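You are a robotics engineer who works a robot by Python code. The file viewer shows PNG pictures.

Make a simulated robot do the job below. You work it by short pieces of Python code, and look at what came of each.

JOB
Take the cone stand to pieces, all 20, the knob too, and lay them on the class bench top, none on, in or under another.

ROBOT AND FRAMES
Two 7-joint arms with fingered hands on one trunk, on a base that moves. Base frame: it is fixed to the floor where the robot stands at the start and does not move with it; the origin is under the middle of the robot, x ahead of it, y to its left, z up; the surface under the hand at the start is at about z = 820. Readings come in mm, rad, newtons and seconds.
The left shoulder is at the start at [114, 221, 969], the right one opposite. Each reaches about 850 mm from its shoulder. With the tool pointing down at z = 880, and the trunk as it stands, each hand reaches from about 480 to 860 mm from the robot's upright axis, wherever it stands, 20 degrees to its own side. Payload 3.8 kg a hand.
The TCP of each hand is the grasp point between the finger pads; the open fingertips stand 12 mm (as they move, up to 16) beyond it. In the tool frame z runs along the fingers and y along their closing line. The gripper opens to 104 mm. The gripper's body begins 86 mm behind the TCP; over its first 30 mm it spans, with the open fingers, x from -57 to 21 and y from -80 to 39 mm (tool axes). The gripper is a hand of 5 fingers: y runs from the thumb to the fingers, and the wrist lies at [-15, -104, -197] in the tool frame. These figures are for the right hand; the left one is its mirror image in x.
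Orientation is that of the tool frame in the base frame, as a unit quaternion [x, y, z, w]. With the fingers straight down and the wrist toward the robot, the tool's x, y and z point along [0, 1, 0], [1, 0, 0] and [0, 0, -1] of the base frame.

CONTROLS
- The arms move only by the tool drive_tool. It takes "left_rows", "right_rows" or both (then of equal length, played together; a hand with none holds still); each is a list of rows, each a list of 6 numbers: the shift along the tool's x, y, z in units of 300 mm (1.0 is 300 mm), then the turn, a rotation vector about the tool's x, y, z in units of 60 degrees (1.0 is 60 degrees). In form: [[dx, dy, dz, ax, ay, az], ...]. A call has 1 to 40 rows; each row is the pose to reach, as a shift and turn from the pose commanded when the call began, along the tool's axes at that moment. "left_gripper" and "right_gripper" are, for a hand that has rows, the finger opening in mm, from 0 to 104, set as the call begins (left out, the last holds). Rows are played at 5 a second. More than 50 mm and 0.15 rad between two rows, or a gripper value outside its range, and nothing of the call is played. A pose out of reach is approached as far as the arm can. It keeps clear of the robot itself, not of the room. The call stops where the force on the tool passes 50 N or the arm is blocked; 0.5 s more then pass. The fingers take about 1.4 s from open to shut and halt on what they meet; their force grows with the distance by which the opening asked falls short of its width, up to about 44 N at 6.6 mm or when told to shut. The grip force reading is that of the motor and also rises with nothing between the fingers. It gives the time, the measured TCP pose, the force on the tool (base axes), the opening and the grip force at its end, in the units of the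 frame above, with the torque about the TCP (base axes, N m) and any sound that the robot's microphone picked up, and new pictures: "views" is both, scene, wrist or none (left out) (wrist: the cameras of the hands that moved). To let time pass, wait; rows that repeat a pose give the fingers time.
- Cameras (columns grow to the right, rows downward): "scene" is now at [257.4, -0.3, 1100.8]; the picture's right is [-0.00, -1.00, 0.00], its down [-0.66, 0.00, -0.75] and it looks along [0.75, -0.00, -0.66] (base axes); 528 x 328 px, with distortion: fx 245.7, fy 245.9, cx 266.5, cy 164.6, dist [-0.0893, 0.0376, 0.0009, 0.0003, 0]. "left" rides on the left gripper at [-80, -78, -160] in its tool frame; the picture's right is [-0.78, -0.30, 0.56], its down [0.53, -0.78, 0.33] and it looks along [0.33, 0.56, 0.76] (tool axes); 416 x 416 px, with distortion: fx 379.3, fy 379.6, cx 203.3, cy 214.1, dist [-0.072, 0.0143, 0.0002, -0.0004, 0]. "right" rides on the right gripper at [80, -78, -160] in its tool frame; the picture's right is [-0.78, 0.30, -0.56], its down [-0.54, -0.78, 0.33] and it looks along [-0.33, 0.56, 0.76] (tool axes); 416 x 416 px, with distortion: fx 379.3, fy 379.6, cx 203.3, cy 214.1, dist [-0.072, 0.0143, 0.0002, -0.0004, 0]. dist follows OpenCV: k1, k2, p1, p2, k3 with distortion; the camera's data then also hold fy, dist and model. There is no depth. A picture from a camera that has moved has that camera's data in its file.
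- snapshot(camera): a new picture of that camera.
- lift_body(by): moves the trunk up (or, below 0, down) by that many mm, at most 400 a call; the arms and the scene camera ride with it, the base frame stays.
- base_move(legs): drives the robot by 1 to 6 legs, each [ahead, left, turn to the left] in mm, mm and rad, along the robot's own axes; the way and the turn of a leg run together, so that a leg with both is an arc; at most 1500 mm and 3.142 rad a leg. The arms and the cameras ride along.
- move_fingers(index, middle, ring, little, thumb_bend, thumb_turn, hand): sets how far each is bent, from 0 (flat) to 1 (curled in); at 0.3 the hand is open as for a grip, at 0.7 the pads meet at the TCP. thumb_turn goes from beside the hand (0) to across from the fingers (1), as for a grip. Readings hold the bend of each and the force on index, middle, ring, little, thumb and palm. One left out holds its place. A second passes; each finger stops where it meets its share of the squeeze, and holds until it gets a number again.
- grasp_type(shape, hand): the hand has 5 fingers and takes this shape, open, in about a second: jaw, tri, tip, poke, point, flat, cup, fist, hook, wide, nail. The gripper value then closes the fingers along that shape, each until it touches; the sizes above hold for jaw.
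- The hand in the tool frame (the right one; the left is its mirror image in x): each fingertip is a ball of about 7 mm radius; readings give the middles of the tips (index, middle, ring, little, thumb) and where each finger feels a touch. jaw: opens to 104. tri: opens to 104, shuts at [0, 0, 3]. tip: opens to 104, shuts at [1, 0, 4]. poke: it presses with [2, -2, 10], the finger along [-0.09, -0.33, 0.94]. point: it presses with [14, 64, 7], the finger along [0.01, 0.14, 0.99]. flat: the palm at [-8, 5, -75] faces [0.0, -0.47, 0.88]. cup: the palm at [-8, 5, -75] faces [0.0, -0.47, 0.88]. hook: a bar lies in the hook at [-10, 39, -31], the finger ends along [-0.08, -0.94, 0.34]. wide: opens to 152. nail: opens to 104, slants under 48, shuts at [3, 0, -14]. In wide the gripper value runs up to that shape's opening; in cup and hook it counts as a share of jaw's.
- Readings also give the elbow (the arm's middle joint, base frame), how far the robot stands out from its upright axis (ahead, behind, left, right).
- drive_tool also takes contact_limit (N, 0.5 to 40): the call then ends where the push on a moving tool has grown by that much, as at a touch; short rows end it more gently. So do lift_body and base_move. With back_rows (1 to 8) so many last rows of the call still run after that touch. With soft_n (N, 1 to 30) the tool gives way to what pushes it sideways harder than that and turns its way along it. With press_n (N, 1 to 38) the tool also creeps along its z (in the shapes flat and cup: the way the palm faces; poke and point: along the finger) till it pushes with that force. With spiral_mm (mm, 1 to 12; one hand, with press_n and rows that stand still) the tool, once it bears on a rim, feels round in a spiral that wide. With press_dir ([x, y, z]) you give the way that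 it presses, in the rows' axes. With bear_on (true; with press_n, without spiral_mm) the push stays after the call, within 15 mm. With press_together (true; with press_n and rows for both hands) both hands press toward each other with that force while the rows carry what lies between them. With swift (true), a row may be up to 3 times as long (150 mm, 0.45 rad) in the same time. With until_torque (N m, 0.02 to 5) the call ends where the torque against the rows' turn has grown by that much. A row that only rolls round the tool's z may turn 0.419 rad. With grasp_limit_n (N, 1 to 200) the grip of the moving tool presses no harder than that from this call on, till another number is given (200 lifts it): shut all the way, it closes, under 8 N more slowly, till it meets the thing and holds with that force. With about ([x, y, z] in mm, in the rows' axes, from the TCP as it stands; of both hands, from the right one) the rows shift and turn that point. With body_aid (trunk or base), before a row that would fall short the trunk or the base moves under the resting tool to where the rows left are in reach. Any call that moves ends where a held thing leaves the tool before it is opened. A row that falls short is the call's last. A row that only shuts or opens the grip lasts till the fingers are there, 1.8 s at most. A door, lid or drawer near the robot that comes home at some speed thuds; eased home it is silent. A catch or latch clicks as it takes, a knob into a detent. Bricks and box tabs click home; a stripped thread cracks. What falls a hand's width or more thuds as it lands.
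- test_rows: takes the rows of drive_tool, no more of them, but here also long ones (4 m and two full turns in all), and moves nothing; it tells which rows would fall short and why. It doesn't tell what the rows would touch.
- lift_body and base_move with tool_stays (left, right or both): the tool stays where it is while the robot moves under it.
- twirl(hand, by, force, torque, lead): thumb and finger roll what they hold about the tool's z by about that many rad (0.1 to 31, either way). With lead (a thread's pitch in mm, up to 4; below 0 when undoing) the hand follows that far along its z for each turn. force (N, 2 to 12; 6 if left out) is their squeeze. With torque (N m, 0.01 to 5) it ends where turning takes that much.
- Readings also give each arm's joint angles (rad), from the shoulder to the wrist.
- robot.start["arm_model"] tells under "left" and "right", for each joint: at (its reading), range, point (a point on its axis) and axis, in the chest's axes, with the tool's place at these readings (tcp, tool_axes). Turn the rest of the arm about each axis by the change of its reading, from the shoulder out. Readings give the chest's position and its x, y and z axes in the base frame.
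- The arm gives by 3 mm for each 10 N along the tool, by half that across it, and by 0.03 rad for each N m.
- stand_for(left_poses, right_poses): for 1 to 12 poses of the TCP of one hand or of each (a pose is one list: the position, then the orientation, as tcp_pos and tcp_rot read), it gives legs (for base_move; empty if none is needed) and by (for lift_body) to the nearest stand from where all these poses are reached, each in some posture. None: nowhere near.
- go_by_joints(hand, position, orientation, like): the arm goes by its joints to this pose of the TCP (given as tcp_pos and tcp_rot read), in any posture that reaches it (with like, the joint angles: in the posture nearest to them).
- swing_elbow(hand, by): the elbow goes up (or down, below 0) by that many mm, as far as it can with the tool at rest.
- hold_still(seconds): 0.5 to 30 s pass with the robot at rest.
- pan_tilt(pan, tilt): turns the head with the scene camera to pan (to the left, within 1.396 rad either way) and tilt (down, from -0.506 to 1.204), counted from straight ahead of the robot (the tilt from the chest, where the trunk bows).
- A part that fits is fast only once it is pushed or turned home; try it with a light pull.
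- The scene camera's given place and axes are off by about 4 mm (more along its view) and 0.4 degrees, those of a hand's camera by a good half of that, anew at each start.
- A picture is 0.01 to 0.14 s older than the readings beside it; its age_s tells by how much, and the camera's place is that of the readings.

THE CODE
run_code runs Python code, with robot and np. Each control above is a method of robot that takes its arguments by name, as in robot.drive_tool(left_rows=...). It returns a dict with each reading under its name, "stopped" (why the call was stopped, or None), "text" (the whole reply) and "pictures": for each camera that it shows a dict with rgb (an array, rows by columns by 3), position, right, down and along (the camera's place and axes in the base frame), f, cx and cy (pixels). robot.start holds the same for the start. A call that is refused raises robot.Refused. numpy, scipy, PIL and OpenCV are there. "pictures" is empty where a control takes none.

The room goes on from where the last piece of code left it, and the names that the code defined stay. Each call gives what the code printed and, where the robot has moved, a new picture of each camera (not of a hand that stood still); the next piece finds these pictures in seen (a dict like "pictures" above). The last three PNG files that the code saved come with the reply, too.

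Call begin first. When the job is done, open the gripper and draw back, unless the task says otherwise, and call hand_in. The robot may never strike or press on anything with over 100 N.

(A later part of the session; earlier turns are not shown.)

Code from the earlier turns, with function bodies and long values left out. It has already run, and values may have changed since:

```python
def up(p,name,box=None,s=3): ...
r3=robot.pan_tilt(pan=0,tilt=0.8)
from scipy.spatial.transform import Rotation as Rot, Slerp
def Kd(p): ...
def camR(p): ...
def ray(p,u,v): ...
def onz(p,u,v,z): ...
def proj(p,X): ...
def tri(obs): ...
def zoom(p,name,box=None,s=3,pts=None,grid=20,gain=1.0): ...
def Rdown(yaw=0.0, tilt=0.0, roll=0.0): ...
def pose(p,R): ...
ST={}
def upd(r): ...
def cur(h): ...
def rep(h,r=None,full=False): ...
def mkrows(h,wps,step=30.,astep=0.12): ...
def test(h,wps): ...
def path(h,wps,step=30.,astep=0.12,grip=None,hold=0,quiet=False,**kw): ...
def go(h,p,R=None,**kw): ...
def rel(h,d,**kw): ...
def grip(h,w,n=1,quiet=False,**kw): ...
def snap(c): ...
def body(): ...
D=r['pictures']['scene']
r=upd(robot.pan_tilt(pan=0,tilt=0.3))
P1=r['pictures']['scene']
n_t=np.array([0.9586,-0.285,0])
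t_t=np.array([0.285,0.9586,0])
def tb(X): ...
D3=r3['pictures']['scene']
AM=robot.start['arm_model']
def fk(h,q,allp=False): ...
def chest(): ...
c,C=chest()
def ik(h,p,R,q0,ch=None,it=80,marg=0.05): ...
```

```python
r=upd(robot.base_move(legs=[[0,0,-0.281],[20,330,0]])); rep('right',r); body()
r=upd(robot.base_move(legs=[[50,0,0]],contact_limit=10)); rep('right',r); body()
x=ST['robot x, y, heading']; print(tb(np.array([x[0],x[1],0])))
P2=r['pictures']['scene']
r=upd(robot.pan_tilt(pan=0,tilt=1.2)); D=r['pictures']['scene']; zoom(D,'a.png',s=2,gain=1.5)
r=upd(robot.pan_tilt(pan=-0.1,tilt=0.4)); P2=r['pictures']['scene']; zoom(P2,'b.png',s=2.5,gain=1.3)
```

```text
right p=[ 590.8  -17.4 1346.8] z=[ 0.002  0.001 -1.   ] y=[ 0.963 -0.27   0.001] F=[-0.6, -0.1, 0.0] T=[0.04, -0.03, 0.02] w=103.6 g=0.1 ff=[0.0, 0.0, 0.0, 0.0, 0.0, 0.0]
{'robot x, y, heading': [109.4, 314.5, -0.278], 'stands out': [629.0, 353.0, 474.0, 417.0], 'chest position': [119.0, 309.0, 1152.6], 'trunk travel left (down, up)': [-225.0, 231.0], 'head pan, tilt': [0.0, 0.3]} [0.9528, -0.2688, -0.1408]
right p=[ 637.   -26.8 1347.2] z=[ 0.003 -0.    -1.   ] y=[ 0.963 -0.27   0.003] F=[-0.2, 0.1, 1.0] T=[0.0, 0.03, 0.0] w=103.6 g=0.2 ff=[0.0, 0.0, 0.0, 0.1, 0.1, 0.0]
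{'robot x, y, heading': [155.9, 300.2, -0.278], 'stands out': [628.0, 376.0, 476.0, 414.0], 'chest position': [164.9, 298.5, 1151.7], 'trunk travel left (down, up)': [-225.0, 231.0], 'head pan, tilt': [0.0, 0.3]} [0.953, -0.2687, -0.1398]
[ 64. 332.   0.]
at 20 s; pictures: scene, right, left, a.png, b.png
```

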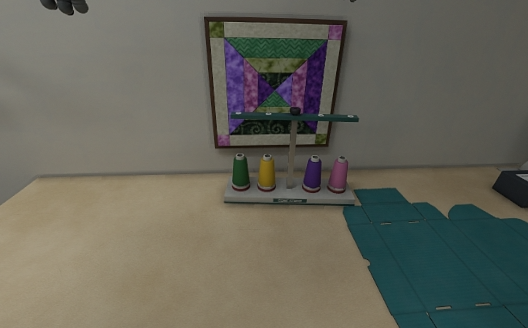

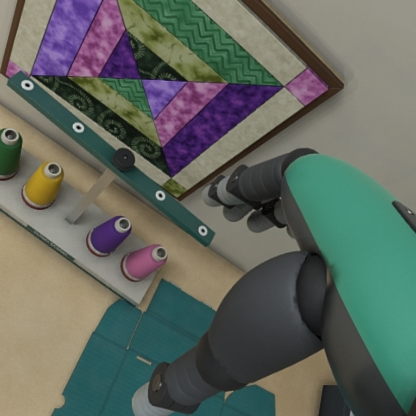

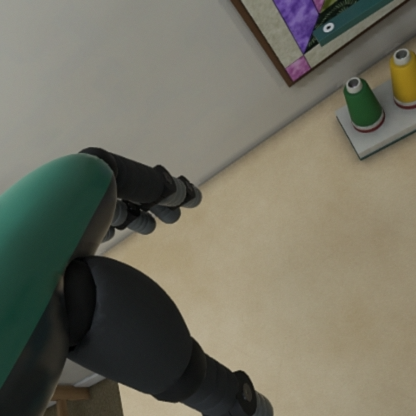

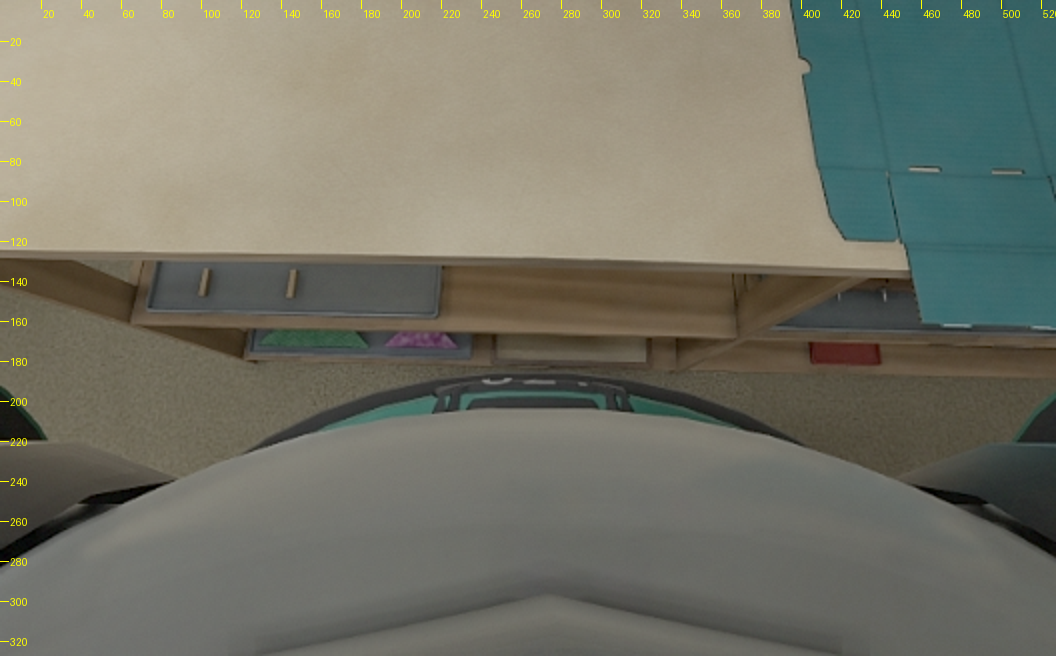

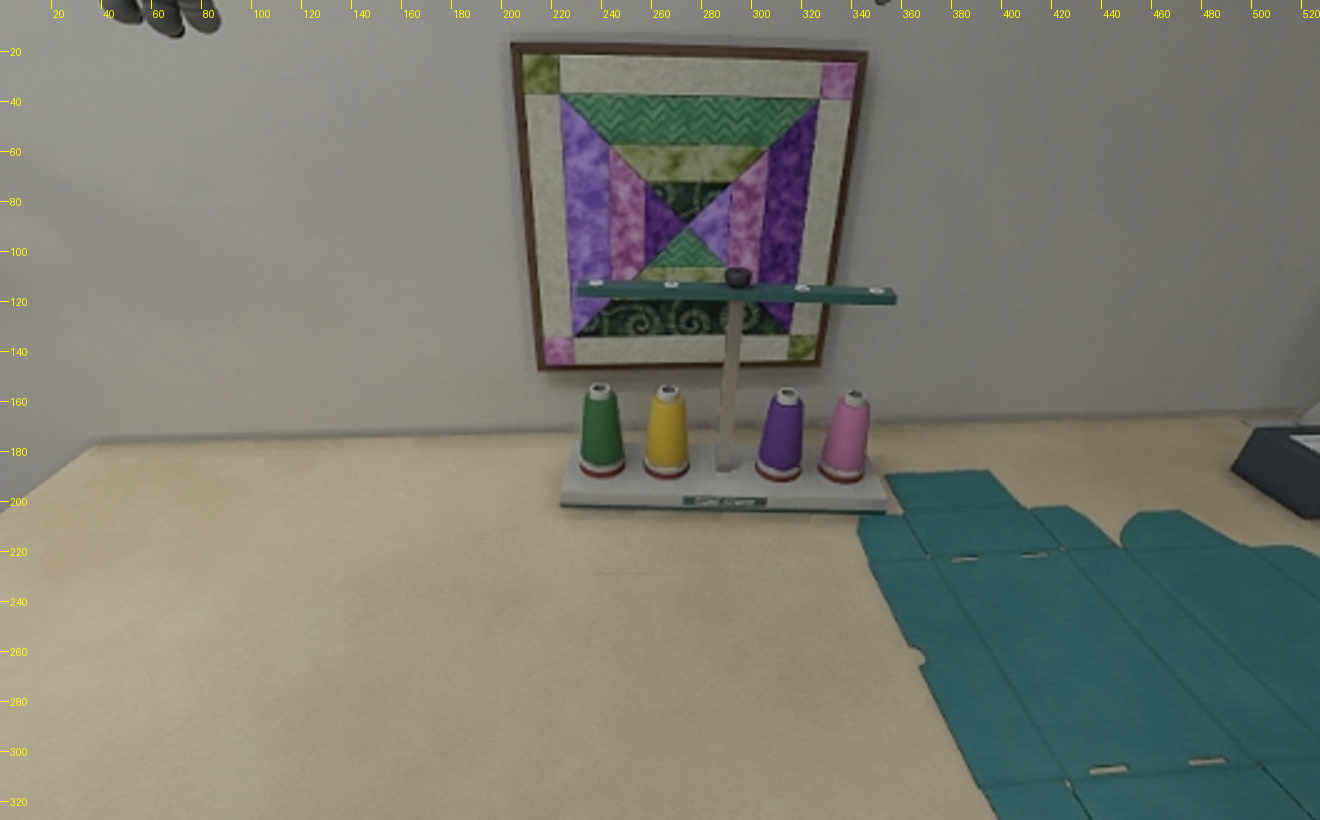

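```python
R1=seen['right']
YAW=-0.28
for p,R in [((862,-52,1150),Rdown(YAW)),((820,-40,1150),Rdown(YAW)),((800,-40,1150),Rdown(YAW,0.3)),((862,-52,1095),Rdown(YAW))]:
    r=test('right',[(p,R)]); print(p,r['text'])
print(r.keys())
zoom(R1,'a.png',box=(0,60,240,310),s=4.5,gain=1.4)
```

```text
(862, -52, 1150) right hand would fall short: row 6, 7 (row 6: joint 7 at its end (1 is at the shoulder); short by 20.0 mm and 0.0 rad; no clear posture reaches the last pose from here; it does with the base 100.0 mm ahead and 0.0 to the left; it does with the tool turned by [0.262, -0.454, 0.0] rad about the base axes; with body_aid the robot looks for a place from which the rows are in reach)
right fingertips at the last pose, as now bent (base frame): [[918.0, -62.0, 1147.0], [914.0, -78.0, 1146.0], [909.0, -95.0, 1150.0], [903.0, -109.0, 1169.0], [804.0, -35.0, 1148.0]]
(820, -40, 1150) every row is in reach
right fingertips at the last pose, as now bent (base frame): [[876.0, -50.0, 1147.0], [872.0, -66.0, 1146.0], [867.0, -83.0, 1150.0], [861.0, -97.0, 1169.0], [762.0, -23.0, 1148.0]]
(800, -40, 1150) every row is in reach
right fingertips at the last pose, as now bent (base frame): [[854.0, -49.0, 1164.0], [851.0, -66.0, 1164.0], [845.0, -82.0, 1168.0], [834.0, -94.0, 1185.0], [745.0, -24.0, 1131.0]]
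(862, -52, 1095) right hand would fall short: row 8 (row 8: the arm is stretched; short by 32.0 mm and 0.0 rad; no clear posture reaches the last pose from here; it does with the base 100.0 mm ahead and 0.0 to the left; it does with the tool turned by [0.262, -0.454, 0.0] rad about the base axes; with body_aid the robot looks for a place from which the rows are in reach)
right fingertips at the last pose, as now bent (base frame): [[918.0, -62.0, 1092.0], [914.0, -78.0, 1091.0], [909.0, -95.0, 1095.0], [903.0, -109.0, 1114.0], [804.0, -35.0, 1093.0]]
dict_keys(['stopped', 'text', 'right hand would fall short', 'right fingertips at the last pose, as now bent (base frame)', 'pictures'])
at 20 s; pictures: scene, a.png
```

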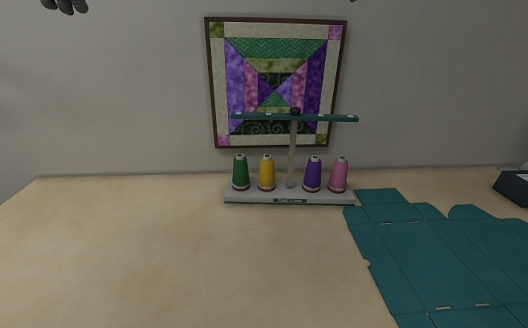

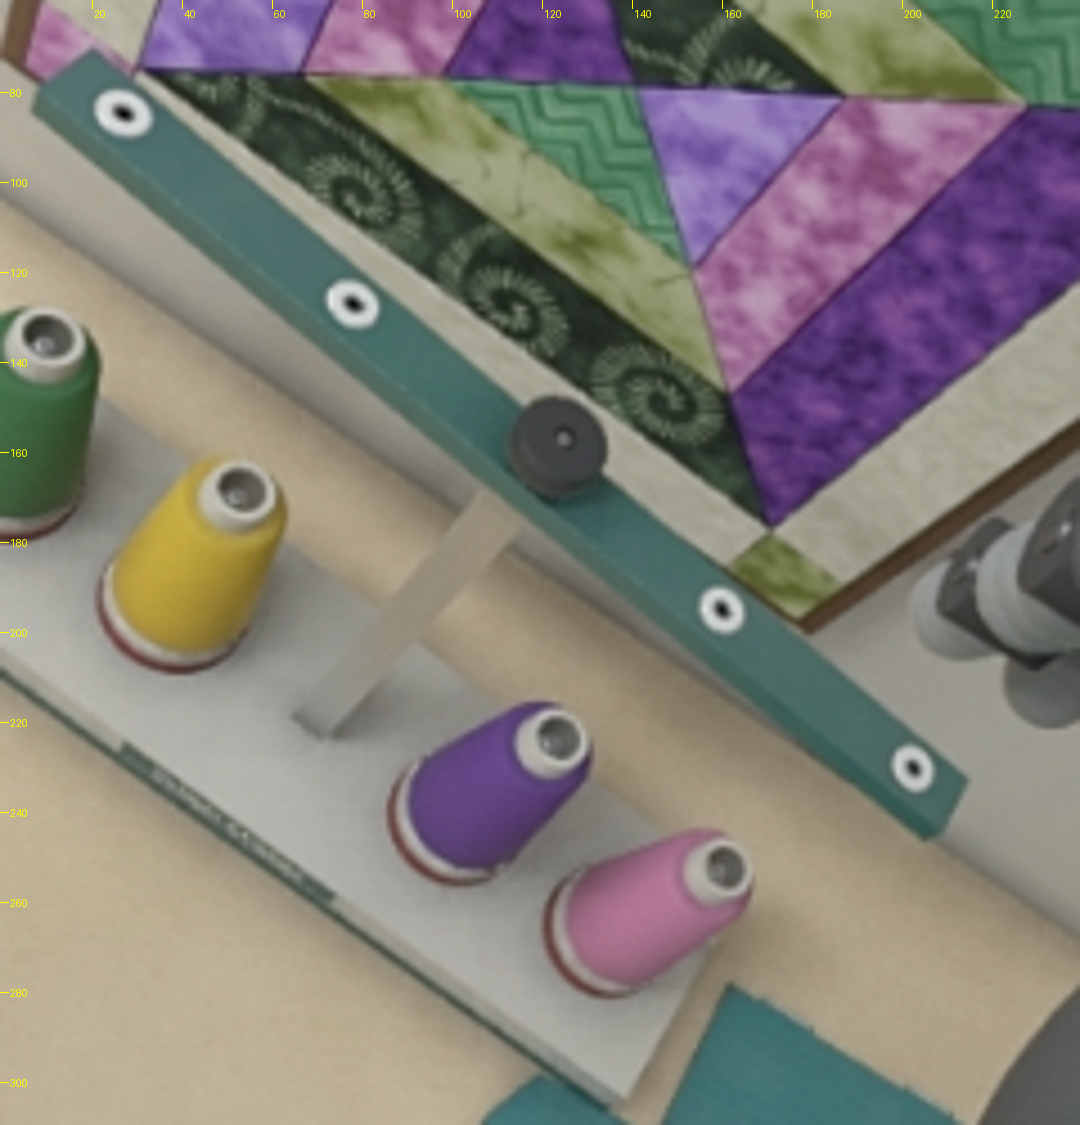

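```python
r=go('right',(800,-60,1150),Rdown(YAW),views='both'); rep('right',full=True); body()
R2=r['pictures']['right']
zoom(R2,'a.png',s=3,gain=1.3)
```

```text
right p=[ 798.3  -57.7 1151. ] z=[-0.004 -0.001 -1.   ] y=[ 0.961 -0.277 -0.004] F=[0.4, -0.3, -0.1] T=[-0.04, 0.01, 0.0] w=103.8 g=0.1 ff=[0.1, 0.0, 0.1, 0.1, 0.0, 0.0] | right joints allow a turn about the tool's z of: [0.698, -0.175]
right p=[ 798.3  -57.7 1151. ] z=[-0.004 -0.001 -1.   ] y=[ 0.961 -0.277 -0.004] F=[0.4, -0.3, -0.1] T=[-0.04, 0.01, 0.0] w=103.8 g=0.1 ff=[0.1, 0.0, 0.1, 0.1, 0.0, 0.0]
   q [1.967, 0.337, -1.339, 0.766, -1.899, 1.377, -2.719] elbow [390.0, -65.0, 1226.9] tips [[5.5, 58.6, 2.8], [-11.2, 59.2, 3.1], [-28.0, 58.9, -0.1], [-43.2, 57.0, -18.8], [-0.7, -59.7, 1.2]] bend [0.3, 0.3, 0.3, 0.3, 0.3, 0.97]
{'robot x, y, heading': [155.9, 300.2, -0.279], 'stands out': [792.0, 376.0, 476.0, 361.0], 'chest position': [167.1, 298.3, 1152.6], 'trunk travel left (down, up)': [-225.0, 231.0], 'head pan, tilt': [-0.099, 0.401]} [0.9529, -0.2687, -0.1407]
at 22 s; pictures: scene, right, a.png
```

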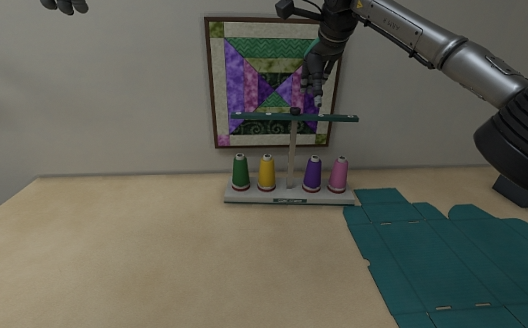

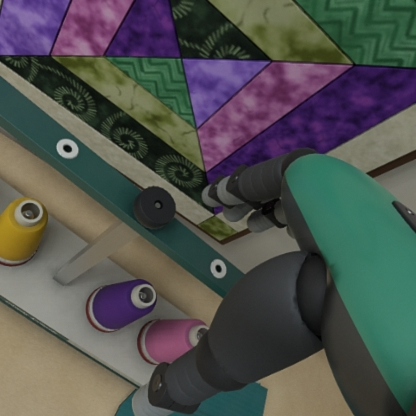

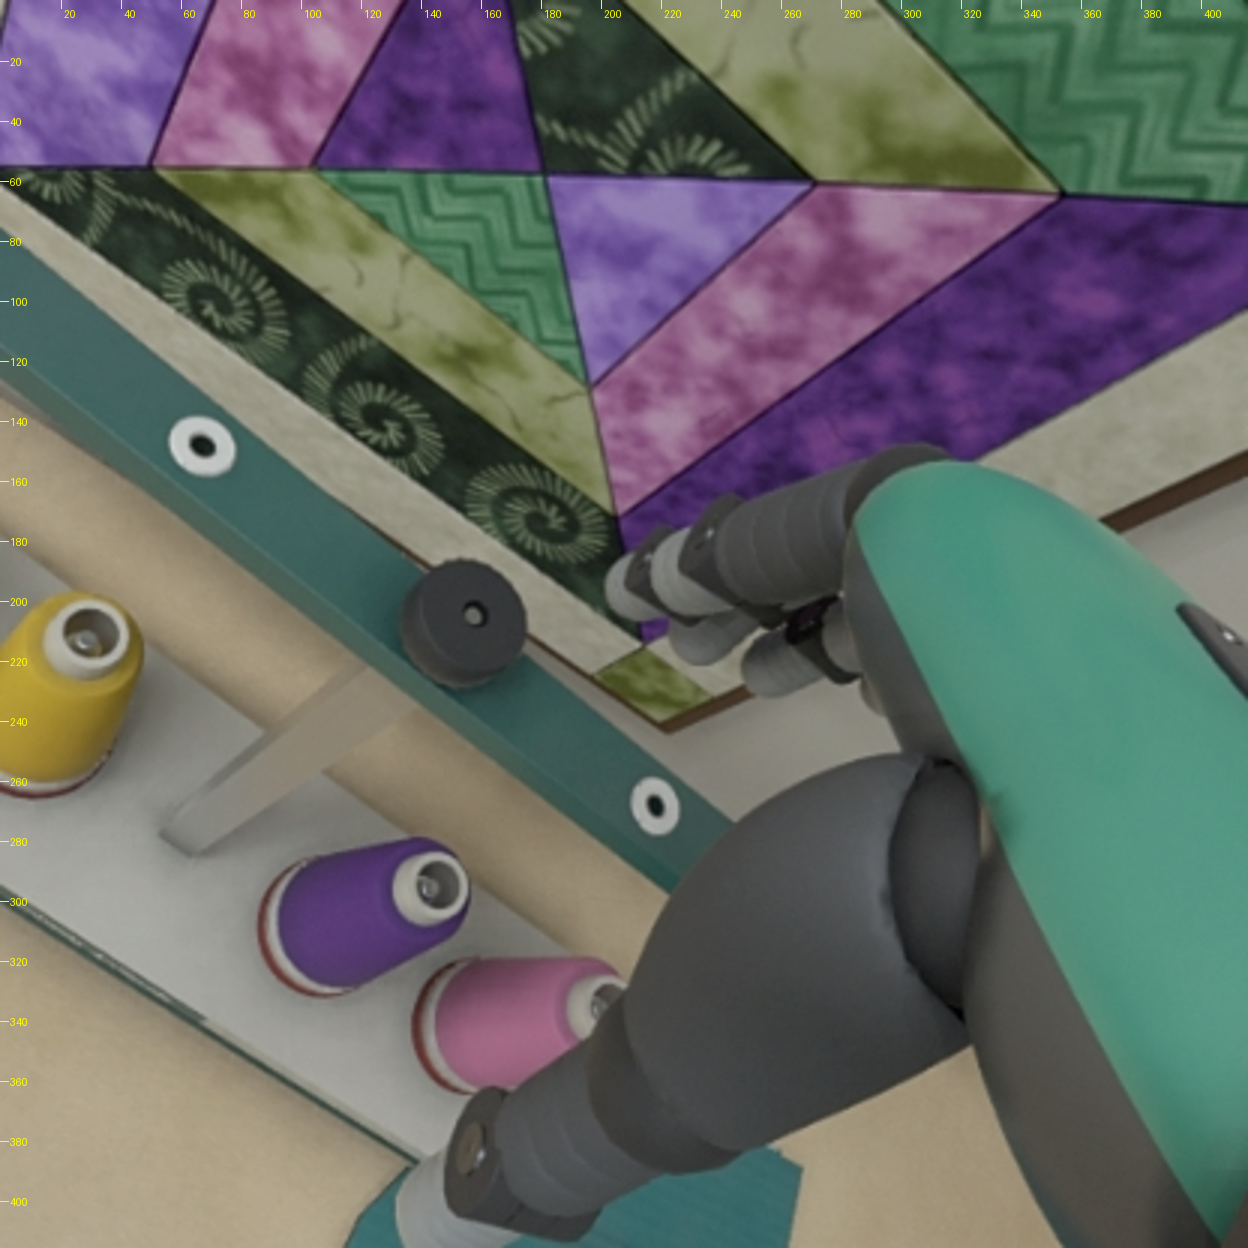

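```python
zoom(R2,'a.png',box=(110,165,200,255),s=11,grid=10,gain=1.8)
pts=dict(e2=[(R1,77.8,126.8),(R2,66.8,148)],e3=[(R1,159.8,195),(R2,218,268)],stud=[(R1,124.8,157),(R2,157.8,204.5)],
 yel=[(R1,53.3,168.8),(R2,30.5,211)],pur=[(R1,123.4,223.8),(R2,144.6,294.5)],pic=[(R1,179,200),(R2,222,244)],q=[(R1,141,78.5),(R2,181,57.5)],mast=[(R1,72.5,224),(R2,63.5,285)],mastL=[(R1,64,218.5),(R2,52.5,277.5)])
for k,v in pts.items():
    X,e=tri(v); print(k,X,tb(X),e)
```

```text
e2 [ 879.162   13.665 1097.695] [ 839.  264. 1098.] [array([0.3, 0.1]), array([-0.6, -0.3])]
e3 [ 835.596 -115.868 1084.433] [ 834.  127. 1084.] [array([-0.1,  0.1]), array([ 0.3, -0.2])]
stud [ 859.862  -51.332 1102.819] [ 839.  196. 1103.] [array([-0.,  0.]), array([ 0.1, -0.1])]
yel [889.019  11.269 956.79 ] [849. 264. 957.] [array([0.3, 0.2]), array([-0.5, -0.3])]
pur [ 837.15  -116.681  954.732] [836. 127. 955.] [array([-0.1,  0.1]), array([ 0.3, -0.1])]
pic [ 928.595 -223.438  935.485] [954.  50. 935.] [array([-0.1,  0.2]), array([ 0.3, -0.2])]
q [ 989.763  -48.624 1111.746] [ 963.  235. 1112.] [array([0.2, 0.4]), array([-0.3, -0.8])]
mast [853.004 -57.208 852.708] [834. 188. 853.] [array([-0.4, -0. ]), array([0.7, 0. ])]
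mastL [858.81  -41.703 852.194] [835. 205. 852.] [array([0.3, 0.1]), array([-0.4, -0.1])]
at 22 s; pictures: a.png
```

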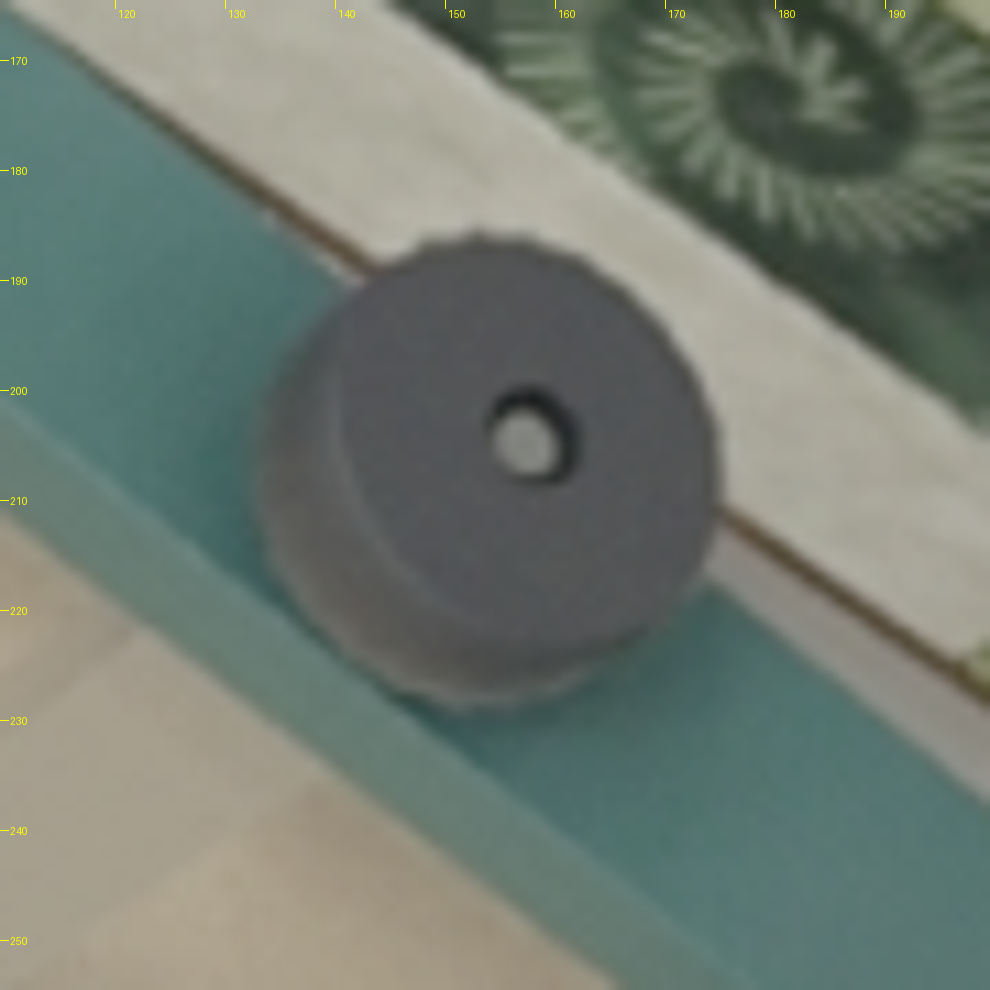

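```python
r=go('right',(700,-50,1260),Rdown(YAW))
r=upd(robot.base_move(legs=[[0,0,0.33]],contact_limit=10)); rep('right',r); body()
r=upd(robot.lift_body(by=-60)); rep('right',r); body()
r=upd(robot.pan_tilt(pan=-0.3,tilt=1.2)); D=r['pictures']['scene']; zoom(D,'a.png',s=2,gain=1.5)
r=upd(robot.pan_tilt(pan=-0.5,tilt=0.25))
K=np.array([859.9,-51.3,1103])
for yaw in (-0.28,0,0.3,0.6):
    r=test('right',[(K+[0,0,60],Rdown(yaw)),(K+[0,0,-8],None)]); print(yaw,r['text'].split('\n')[0])
```

```text
right p=[ 699.7  -56.  1256.1] z=[ 0.004 -0.002 -1.   ] y=[ 0.96  -0.278  0.004] F=[0.1, 0.0, -0.3] T=[0.01, -0.01, -0.01] w=103.8 g=0.1 ff=[0.0, 0.0, 0.1, 0.1, 0.0, 0.1] | right joints allow a turn about the tool's z of: [1.222, -0.349]
right p=[ 786.   140.  1255.4] z=[ 0.001 -0.001 -1.   ] y=[0.999 0.05  0.001] F=[0.9, 0.2, 0.1] T=[0.03, -0.01, -0.02] w=103.8 g=0.0 ff=[0.0, 0.1, 0.0, 0.0, 0.0, 0.0]
{'robot x, y, heading': [152.6, 301.4, 0.055], 'stands out': [698.0, 383.0, 477.0, 424.0], 'chest position': [166.4, 301.7, 1152.3], 'trunk travel left (down, up)': [-225.0, 231.0], 'head pan, tilt': [-0.099, 0.401]} [0.9886, 0.0522, -0.1409]
right p=[ 786.1  138.9 1197.4] z=[ 0.003  0.    -1.   ] y=[0.999 0.045 0.003] F=[0.6, 0.5, 0.4] T=[-0.01, -0.01, -0.01] w=103.8 g=0.0 ff=[0.1, 0.0, 0.0, 0.0, 0.1, 0.1]
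{'robot x, y, heading': [152.8, 301.4, 0.055], 'stands out': [697.0, 383.0, 482.0, 438.0], 'chest position': [189.5, 303.3, 1089.2], 'trunk travel left (down, up)': [-165.0, 291.0], 'head pan, tilt': [-0.099, 0.401]} [0.9743, 0.0511, -0.2193]
-0.28 every row is in reach
0 right hand would fall short: row 5 (row 5: joint 7 at its end (1 is at the shoulder); short by 21.0 mm and 0.0 rad; another posture of the arm reaches the last pose; with body_aid the robot looks for a place from which the rows are in reach)
0.3 right hand would fall short: row 3, 4, 5, 6, 7 (row 3: joint 7 at its end (1 is at the shoulder); short by 4.0 mm and 0.0 rad; another posture of the arm reaches the last pose; with body_aid the robot looks for a place from which the rows are in reach)
0.6 right hand would fall short: row 3, 4, 5, 6, 7 (row 3: joint 7 at its end (1 is at the shoulder); short by 37.0 mm and 0.105 rad; another posture of the arm reaches the last pose; with body_aid the robot looks for a place from which the rows are in reach)
at 31 s; pictures: scene, right, left, a.png
```

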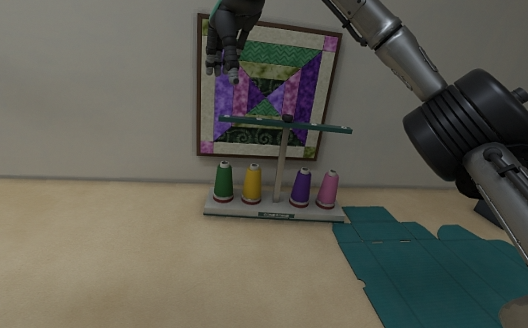

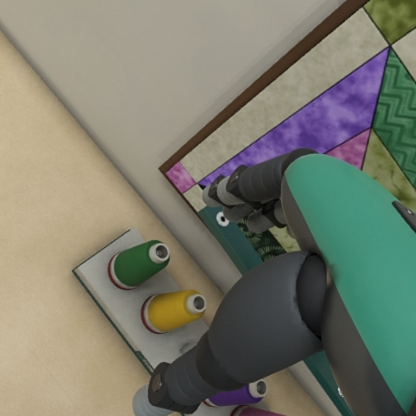

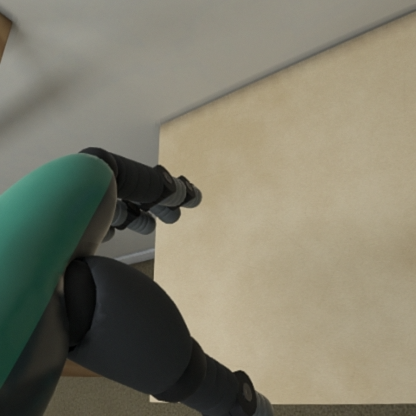

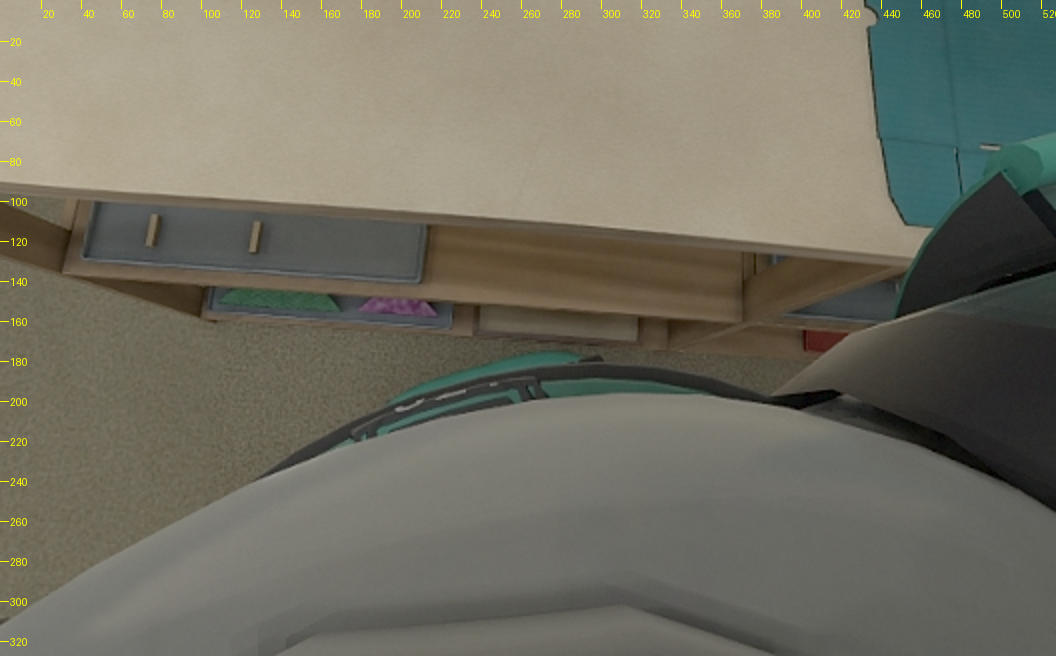

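```python
r=upd(robot.grasp_type(shape='tip',hand='right')); rep('right',r,True)
YK=-0.37
r=go('right',K+[0,0,60],Rdown(YK),grip=50,views='both'); 
r=go('right',K+[0,0,40],Rdown(YK),step=10,views='both');rep('right',full=True)
R3=r['pictures']['right']; P3=r['pictures']['scene']
p,R=cur('right'); tips=p+np.array(ST['right_fingertips'])@R.T
zoom(R3,'a.png',s=3,gain=1.3,pts=np.vstack([tips,K,p]))
zoom(P3,'b.png',box=(220,40,360,150),s=7,gain=1.3,pts=np.vstack([tips,K,p]))
```

```text
right p=[ 785.5  139.3 1195.8] z=[ 0.001  0.001 -1.   ] y=[0.999 0.045 0.001] F=[-0.7, 0.8, 0.4] T=[-0.03, -0.03, -0.02] w=103.1 g=0.2 ff=[0.0, 0.0, 0.1, 0.1, 0.1, 0.0]
   q [2.201, 0.597, -1.229, 1.216, -1.833, 1.696, -2.566] elbow [479.2, -42.6, 1191.2] tips [[0.0, 58.3, 3.3], [-8.4, -4.0, -45.4], [-24.7, -7.3, -52.0], [-37.6, -9.3, -55.7], [-0.7, -59.7, 1.2]] bend [0.31, 0.92, 0.93, 0.92, 0.3, 0.97]
right p=[ 861.2  -52.5 1162.6] z=[ 0.001 -0.002 -1.   ] y=[ 0.932 -0.361  0.002] F=[-0.9, -0.4, -0.5] T=[-0.01, -0.03, 0.0] w=49.7 g=0.0 ff=[0.0, 0.0, 0.0, 0.0, 0.1, 0.1] | right joints allow a turn about the tool's z of: [0.524, -0.175]
right p=[ 857.7  -51.6 1143.8] z=[ 0.002 -0.003 -1.   ] y=[ 0.932 -0.361  0.003] F=[0.2, 1.1, -0.1] T=[0.0, -0.05, 0.0] w=49.7 g=0.0 ff=[0.1, 0.0, 0.1, 0.1, 0.1, 0.0] | right joints allow a turn about the tool's z of: [0.698, -0.349]
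right p=[ 857.7  -51.6 1143.8] z=[ 0.002 -0.003 -1.   ] y=[ 0.932 -0.361  0.003] F=[0.2, 1.1, -0.1] T=[0.0, -0.05, 0.0] w=49.7 g=0.0 ff=[0.1, 0.0, 0.1, 0.1, 0.1, 0.0]
   q [2.157, 0.682, -1.332, 0.859, -2.014, 1.559, -2.632] elbow [474.2, -63.8, 1175.6] tips [[-0.9, 32.4, 4.1], [-9.1, -4.1, -47.0], [-25.2, -7.3, -55.2], [-36.5, -8.2, -61.6], [-0.2, -32.9, 3.4]] bend [0.5, 0.93, 0.95, 0.96, 0.51, 1.0]
at 35 s; pictures: scene, right, a.png, b.png
```

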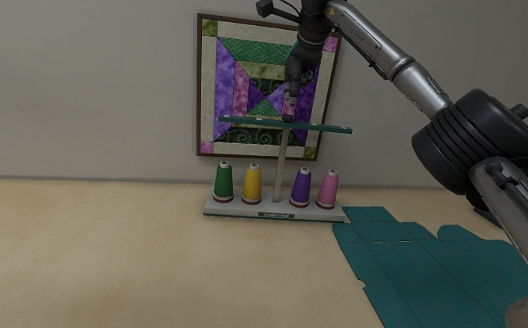

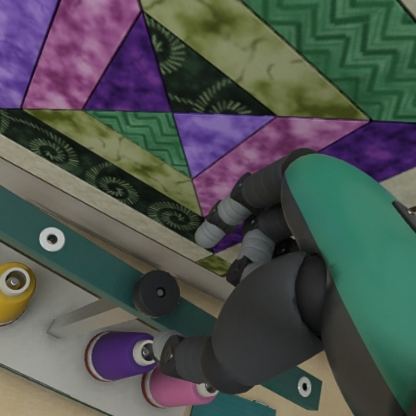

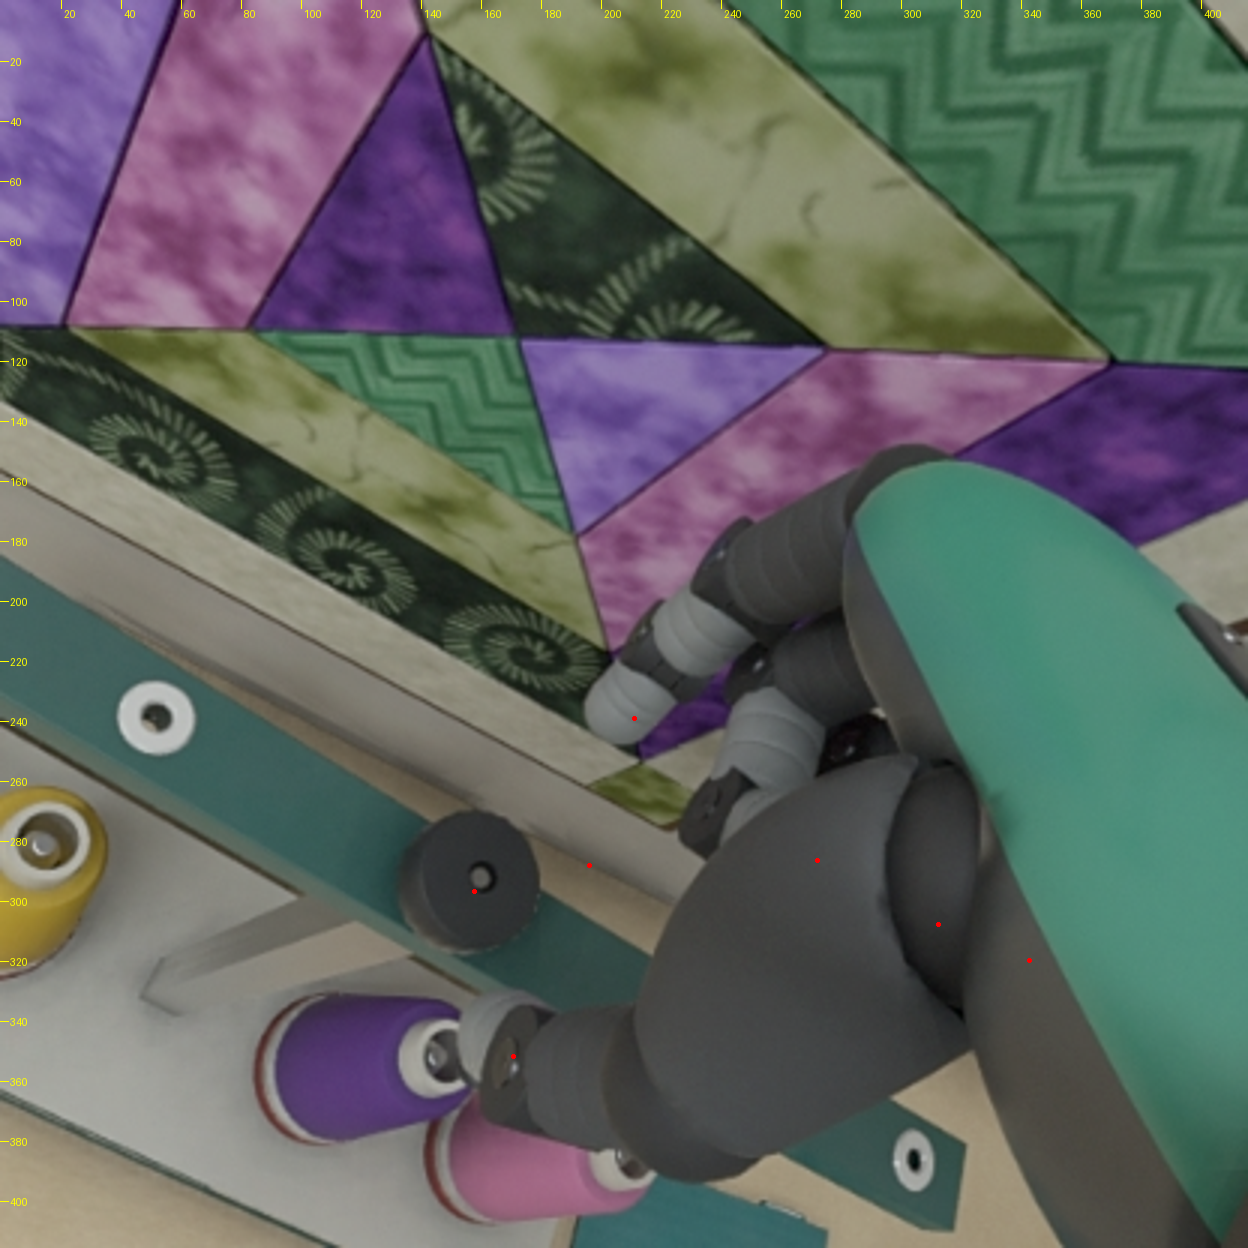

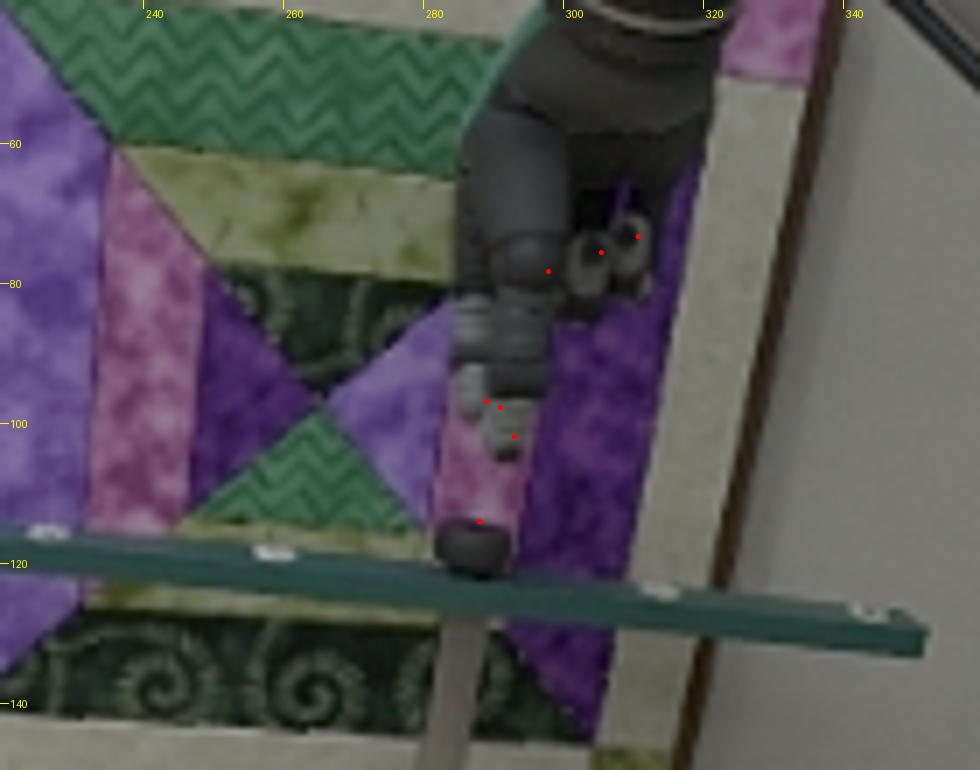

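```python
CAL={'right':np.array([1.3,2.8,0.]),'left':np.zeros(3)}
def cal(p,h='right'):
    q=dict(p); q['position']=np.array(p['position'])+camR(p)@CAL[h]; return q
print(onz(cal(R3),160.3,292,1102), onz(cal(R2),157.8,204.5,1102), tri([(cal(R3),160.3,292),(cal(R2),157.8,204.5),(cal(R1),124.8,157)]))
print(onz(cal(R3),51.5,238.6,1084.5),onz(cal(R3),304.3,386.4,1084.5))
K=onz(cal(R3),160.3,292,1102)
r=go('right',[K[0],K[1],1120],None,step=10)
r=rel('right',[0,0,1101.5-cur('right')[0][2]],step=5,contact_limit=5,views='both'); rep('right',full=True)
def show(r,h='right',name='a.png',extra=[],s=3,box=None,gain=1.4):
    p,R=cur(h); tips=p+np.array(ST[h+'_fingertips'])@R.T
    pic=r['pictures'][h] if 'pictures' in r else r
    zoom(cal(pic,h),name,s=s,box=box,gain=gain,pts=np.vstack([tips[[0,4]],p]+[np.array(e) for e in extra]))
show(r,box=(120,200,280,360),s=6,extra=[K])
zoom(r['pictures']['scene'],'b.png',box=(250,80,330,140),s=12,gain=1.6,grid=10)
```

```text
[ 860.515  -54.989 1102.   ] [ 857.719  -53.459 1102.   ] (array([ 860.593,  -55.503, 1098.358]), [array([-2.1,  1. ]), array([ 0.7, -1. ]), array([0.7, 0.2])])
[ 886.888    7.925 1084.5  ] [ 805.382 -191.718 1084.5  ]
right p=[ 861.6  -55.  1119.2] z=[-0.001 -0.003 -1.   ] y=[ 0.932 -0.361  0.001] F=[0.6, -0.1, -0.2] T=[0.01, -0.01, 0.03] w=49.7 g=0.0 ff=[0.0, 0.0, 0.1, 0.1, 0.0, 0.0] | right joints allow a turn about the tool's z of: [0.873, -0.349]
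right p=[ 861.6  -53.7 1103.1] z=[ 0.002 -0.003 -1.   ] y=[ 0.932 -0.361  0.003] F=[-0.2, -0.5, 0.4] T=[0.01, 0.0, 0.01] w=49.7 g=0.1 ff=[0.0, 0.1, 0.1, 0.0, 0.0, 0.0] | right joints allow a turn about the tool's z of: [0.873, -0.349]
right p=[ 861.6  -53.7 1103.1] z=[ 0.002 -0.003 -1.   ] y=[ 0.932 -0.361  0.003] F=[-0.2, -0.5, 0.4] T=[0.01, 0.0, 0.01] w=49.7 g=0.1 ff=[0.0, 0.1, 0.1, 0.0, 0.0, 0.0]
   q [2.079, 0.752, -1.339, 0.972, -2.014, 1.506, -2.573] elbow [471.2, -82.6, 1151.6] tips [[-0.9, 32.4, 4.1], [-9.1, -4.1, -47.0], [-25.2, -7.3, -55.2], [-36.5, -8.2, -61.6], [-0.2, -32.9, 3.4]] bend [0.5, 0.93, 0.95, 0.96, 0.51, 1.0]
at 38 s; pictures: scene, right, a.png, b.png
```

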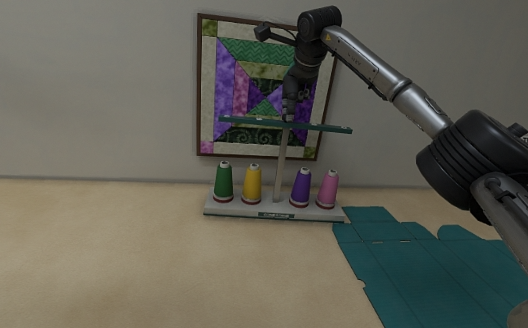

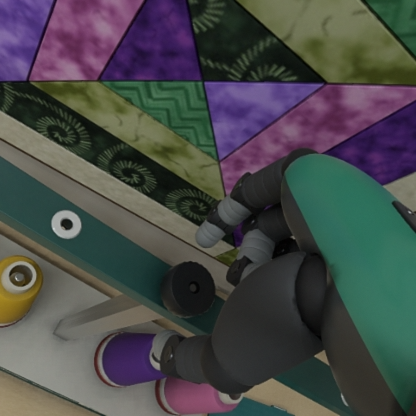

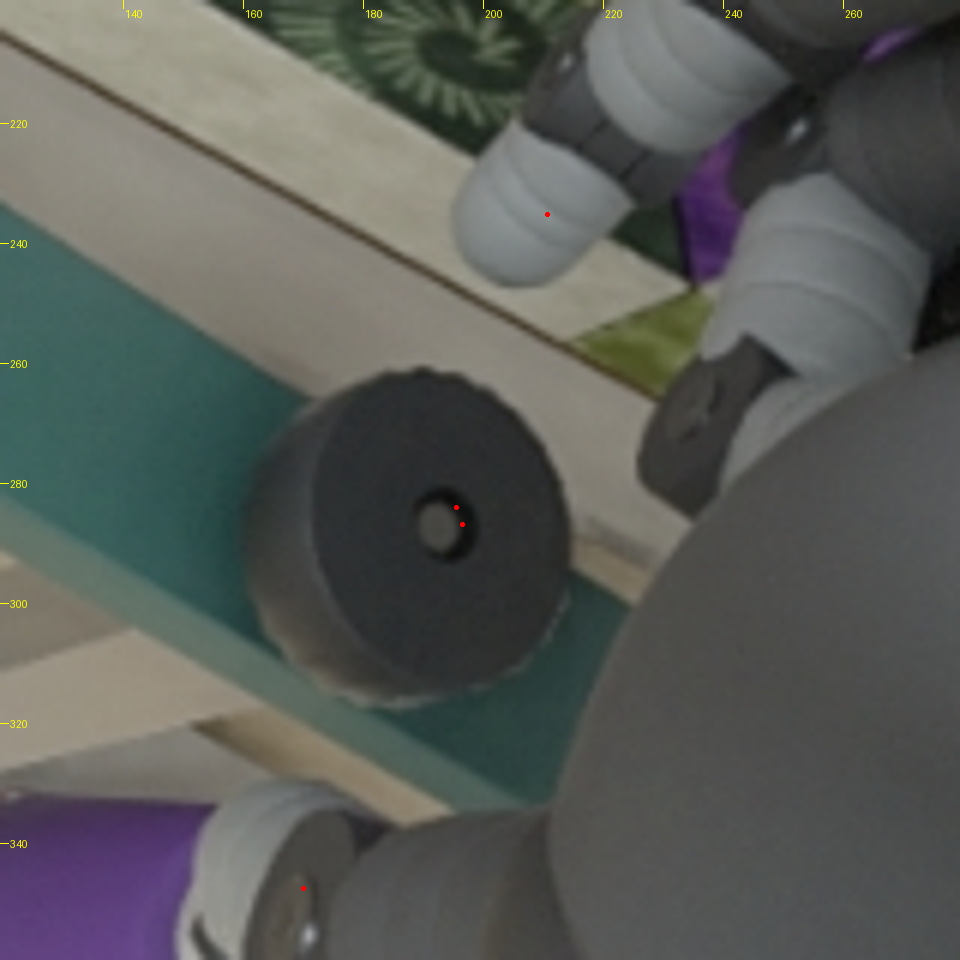

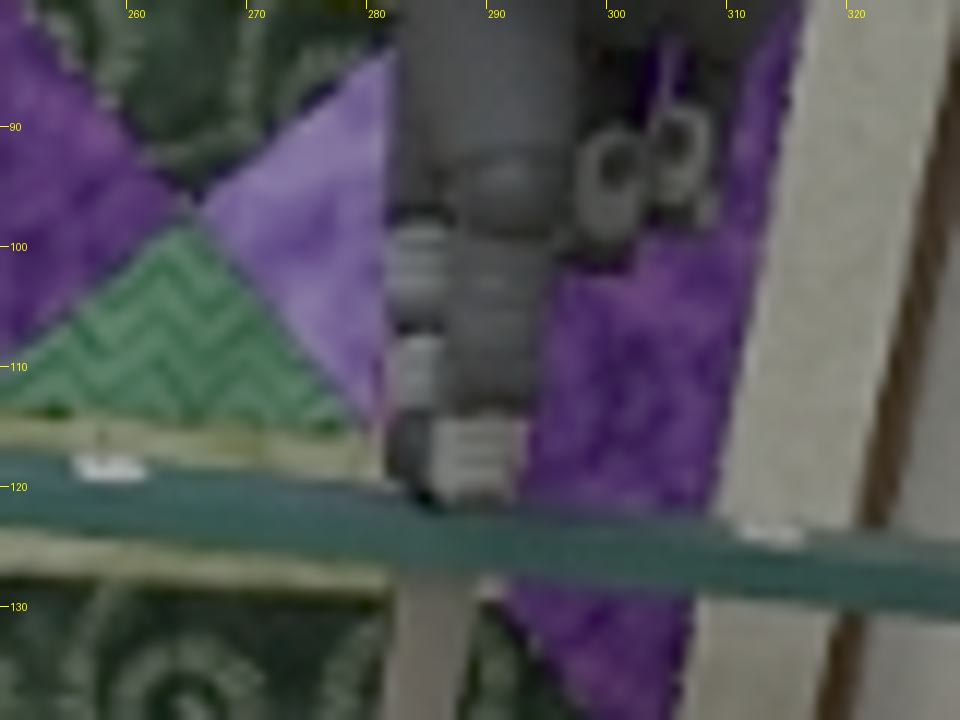

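```python
r=rel('right',[0,0,-3],step=5,contact_limit=5)
r=grip('right',0,n=3,grasp_limit_n=6,views='both'); rep('right',full=True)
print(r['text'])
show(r,box=(120,200,280,360),s=6,extra=[K],gain=1.8)
```

```text
right p=[ 862.3  -53.  1100.5] z=[ 0.002 -0.003 -1.   ] y=[ 0.932 -0.361  0.003] F=[1.0, -0.8, -0.4] T=[-0.02, -0.01, -0.03] w=49.7 g=0.1 ff=[0.1, 0.0, 0.0, 0.0, 0.0, 0.1] | right joints allow a turn about the tool's z of: [0.873, -0.349]
right p=[ 862.2  -52.9 1100.2] z=[ 0.002 -0.003 -1.   ] y=[ 0.932 -0.361  0.003] F=[0.9, 0.4, 0.2] T=[0.03, -0.04, -0.03] w=21.0 g=5.8 ff=[5.7, 0.1, 0.0, 0.1, 5.2, 0.0] | right joints allow a turn about the tool's z of: [0.873, -0.349]
right p=[ 862.2  -52.9 1100.2] z=[ 0.002 -0.003 -1.   ] y=[ 0.932 -0.361  0.003] F=[0.9, 0.4, 0.2] T=[0.03, -0.04, -0.03] w=21.0 g=5.8 ff=[5.7, 0.1, 0.0, 0.1, 5.2, 0.0]
   q [2.073, 0.759, -1.34, 0.983, -2.014, 1.503, -2.566] elbow [470.4, -85.4, 1148.7] tips [[0.1, 18.9, 3.9], [-7.8, -4.2, -52.8], [-25.2, -6.8, -61.2], [-35.9, -8.6, -66.6], [0.0, -19.8, 3.3]] bend [0.6, 0.97, 0.99, 1.0, 0.61, 1.0]
time_s: 40.2
left_tcp_pos: [590.4, 501.6, 1257.4]
left_tcp_rot: [0.689, 0.725, -0.001, 0.0]
left_contact_force: [0.2, -0.1, -0.1]
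left_mean force: [0.09, -0.08, -0.05]
left_wrist_torque: [0.0, 0.01, 0.0]
left_width: 103.6
left_grasp_force: 0.0
left_shape: jaw
left_bend: [0.3, 0.3, 0.3, 0.3, 0.3, 0.97]
left_finger forces: [0.1, 0.0, 0.0, 0.0, 0.0, 0.1]
left_fingertips: [[-5.4, 57.8, 3.0], [10.6, 59.1, 4.0], [27.8, 60.3, 0.1], [43.0, 57.4, -19.0], [0.8, -59.1, 1.6]]
left_joint angles: [2.367, 0.766, -1.082, 1.67, 1.562, -2.012, 0.89]
left_elbow: [391.7, 720.9, 1217.4]
right_tcp_pos: [862.2, -52.9, 1100.2]
right_tcp_rot: [0.825, 0.565, 0.0, 0.002]
right_contact_force: [0.9, 0.4, 0.2]
right_mean force: [0.14, 0.01, 0.03]
right_wrist_torque: [0.03, -0.04, -0.03]
right_width: 21.0
right_grasp_force: 5.8
right_shape: tip
right_bend: [0.6, 0.97, 0.99, 1.0, 0.61, 1.0]
right_finger forces: [5.7, 0.1, 0.0, 0.1, 5.2, 0.0]
right_fingertips: [[0.1, 18.9, 3.9], [-7.8, -4.2, -52.8], [-25.2, -6.8, -61.2], [-35.9, -8.6, -66.6], [0.0, -19.8, 3.3]]
right_touch: [[-1.1, 13.9, 4.0], -, -, -, [-0.4, -14.2, 2.9]]
right_joint angles: [2.073, 0.759, -1.34, 0.983, -2.014, 1.503, -2.566]
right_elbow: [470.4, -85.4, 1148.7]
right joints allow a turn about the tool's z of: [0.873, -0.349]
trunk travel left (down, up): [-165.0, 291.0]
robot x, y, heading: [152.6, 301.4, 0.055]
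stands out: [733.0, 383.0, 483.0, 464.0]
chest position: [189.5, 303.3, 1089.3]
chest axes: [[0.9743, 0.0512, -0.2194], [-0.0524, 0.9986, 0.0], [0.2191, 0.0115, 0.9756]]
head pan, tilt: [-0.499, 0.25]
at 40 s; pictures: scene, right, a.png
```

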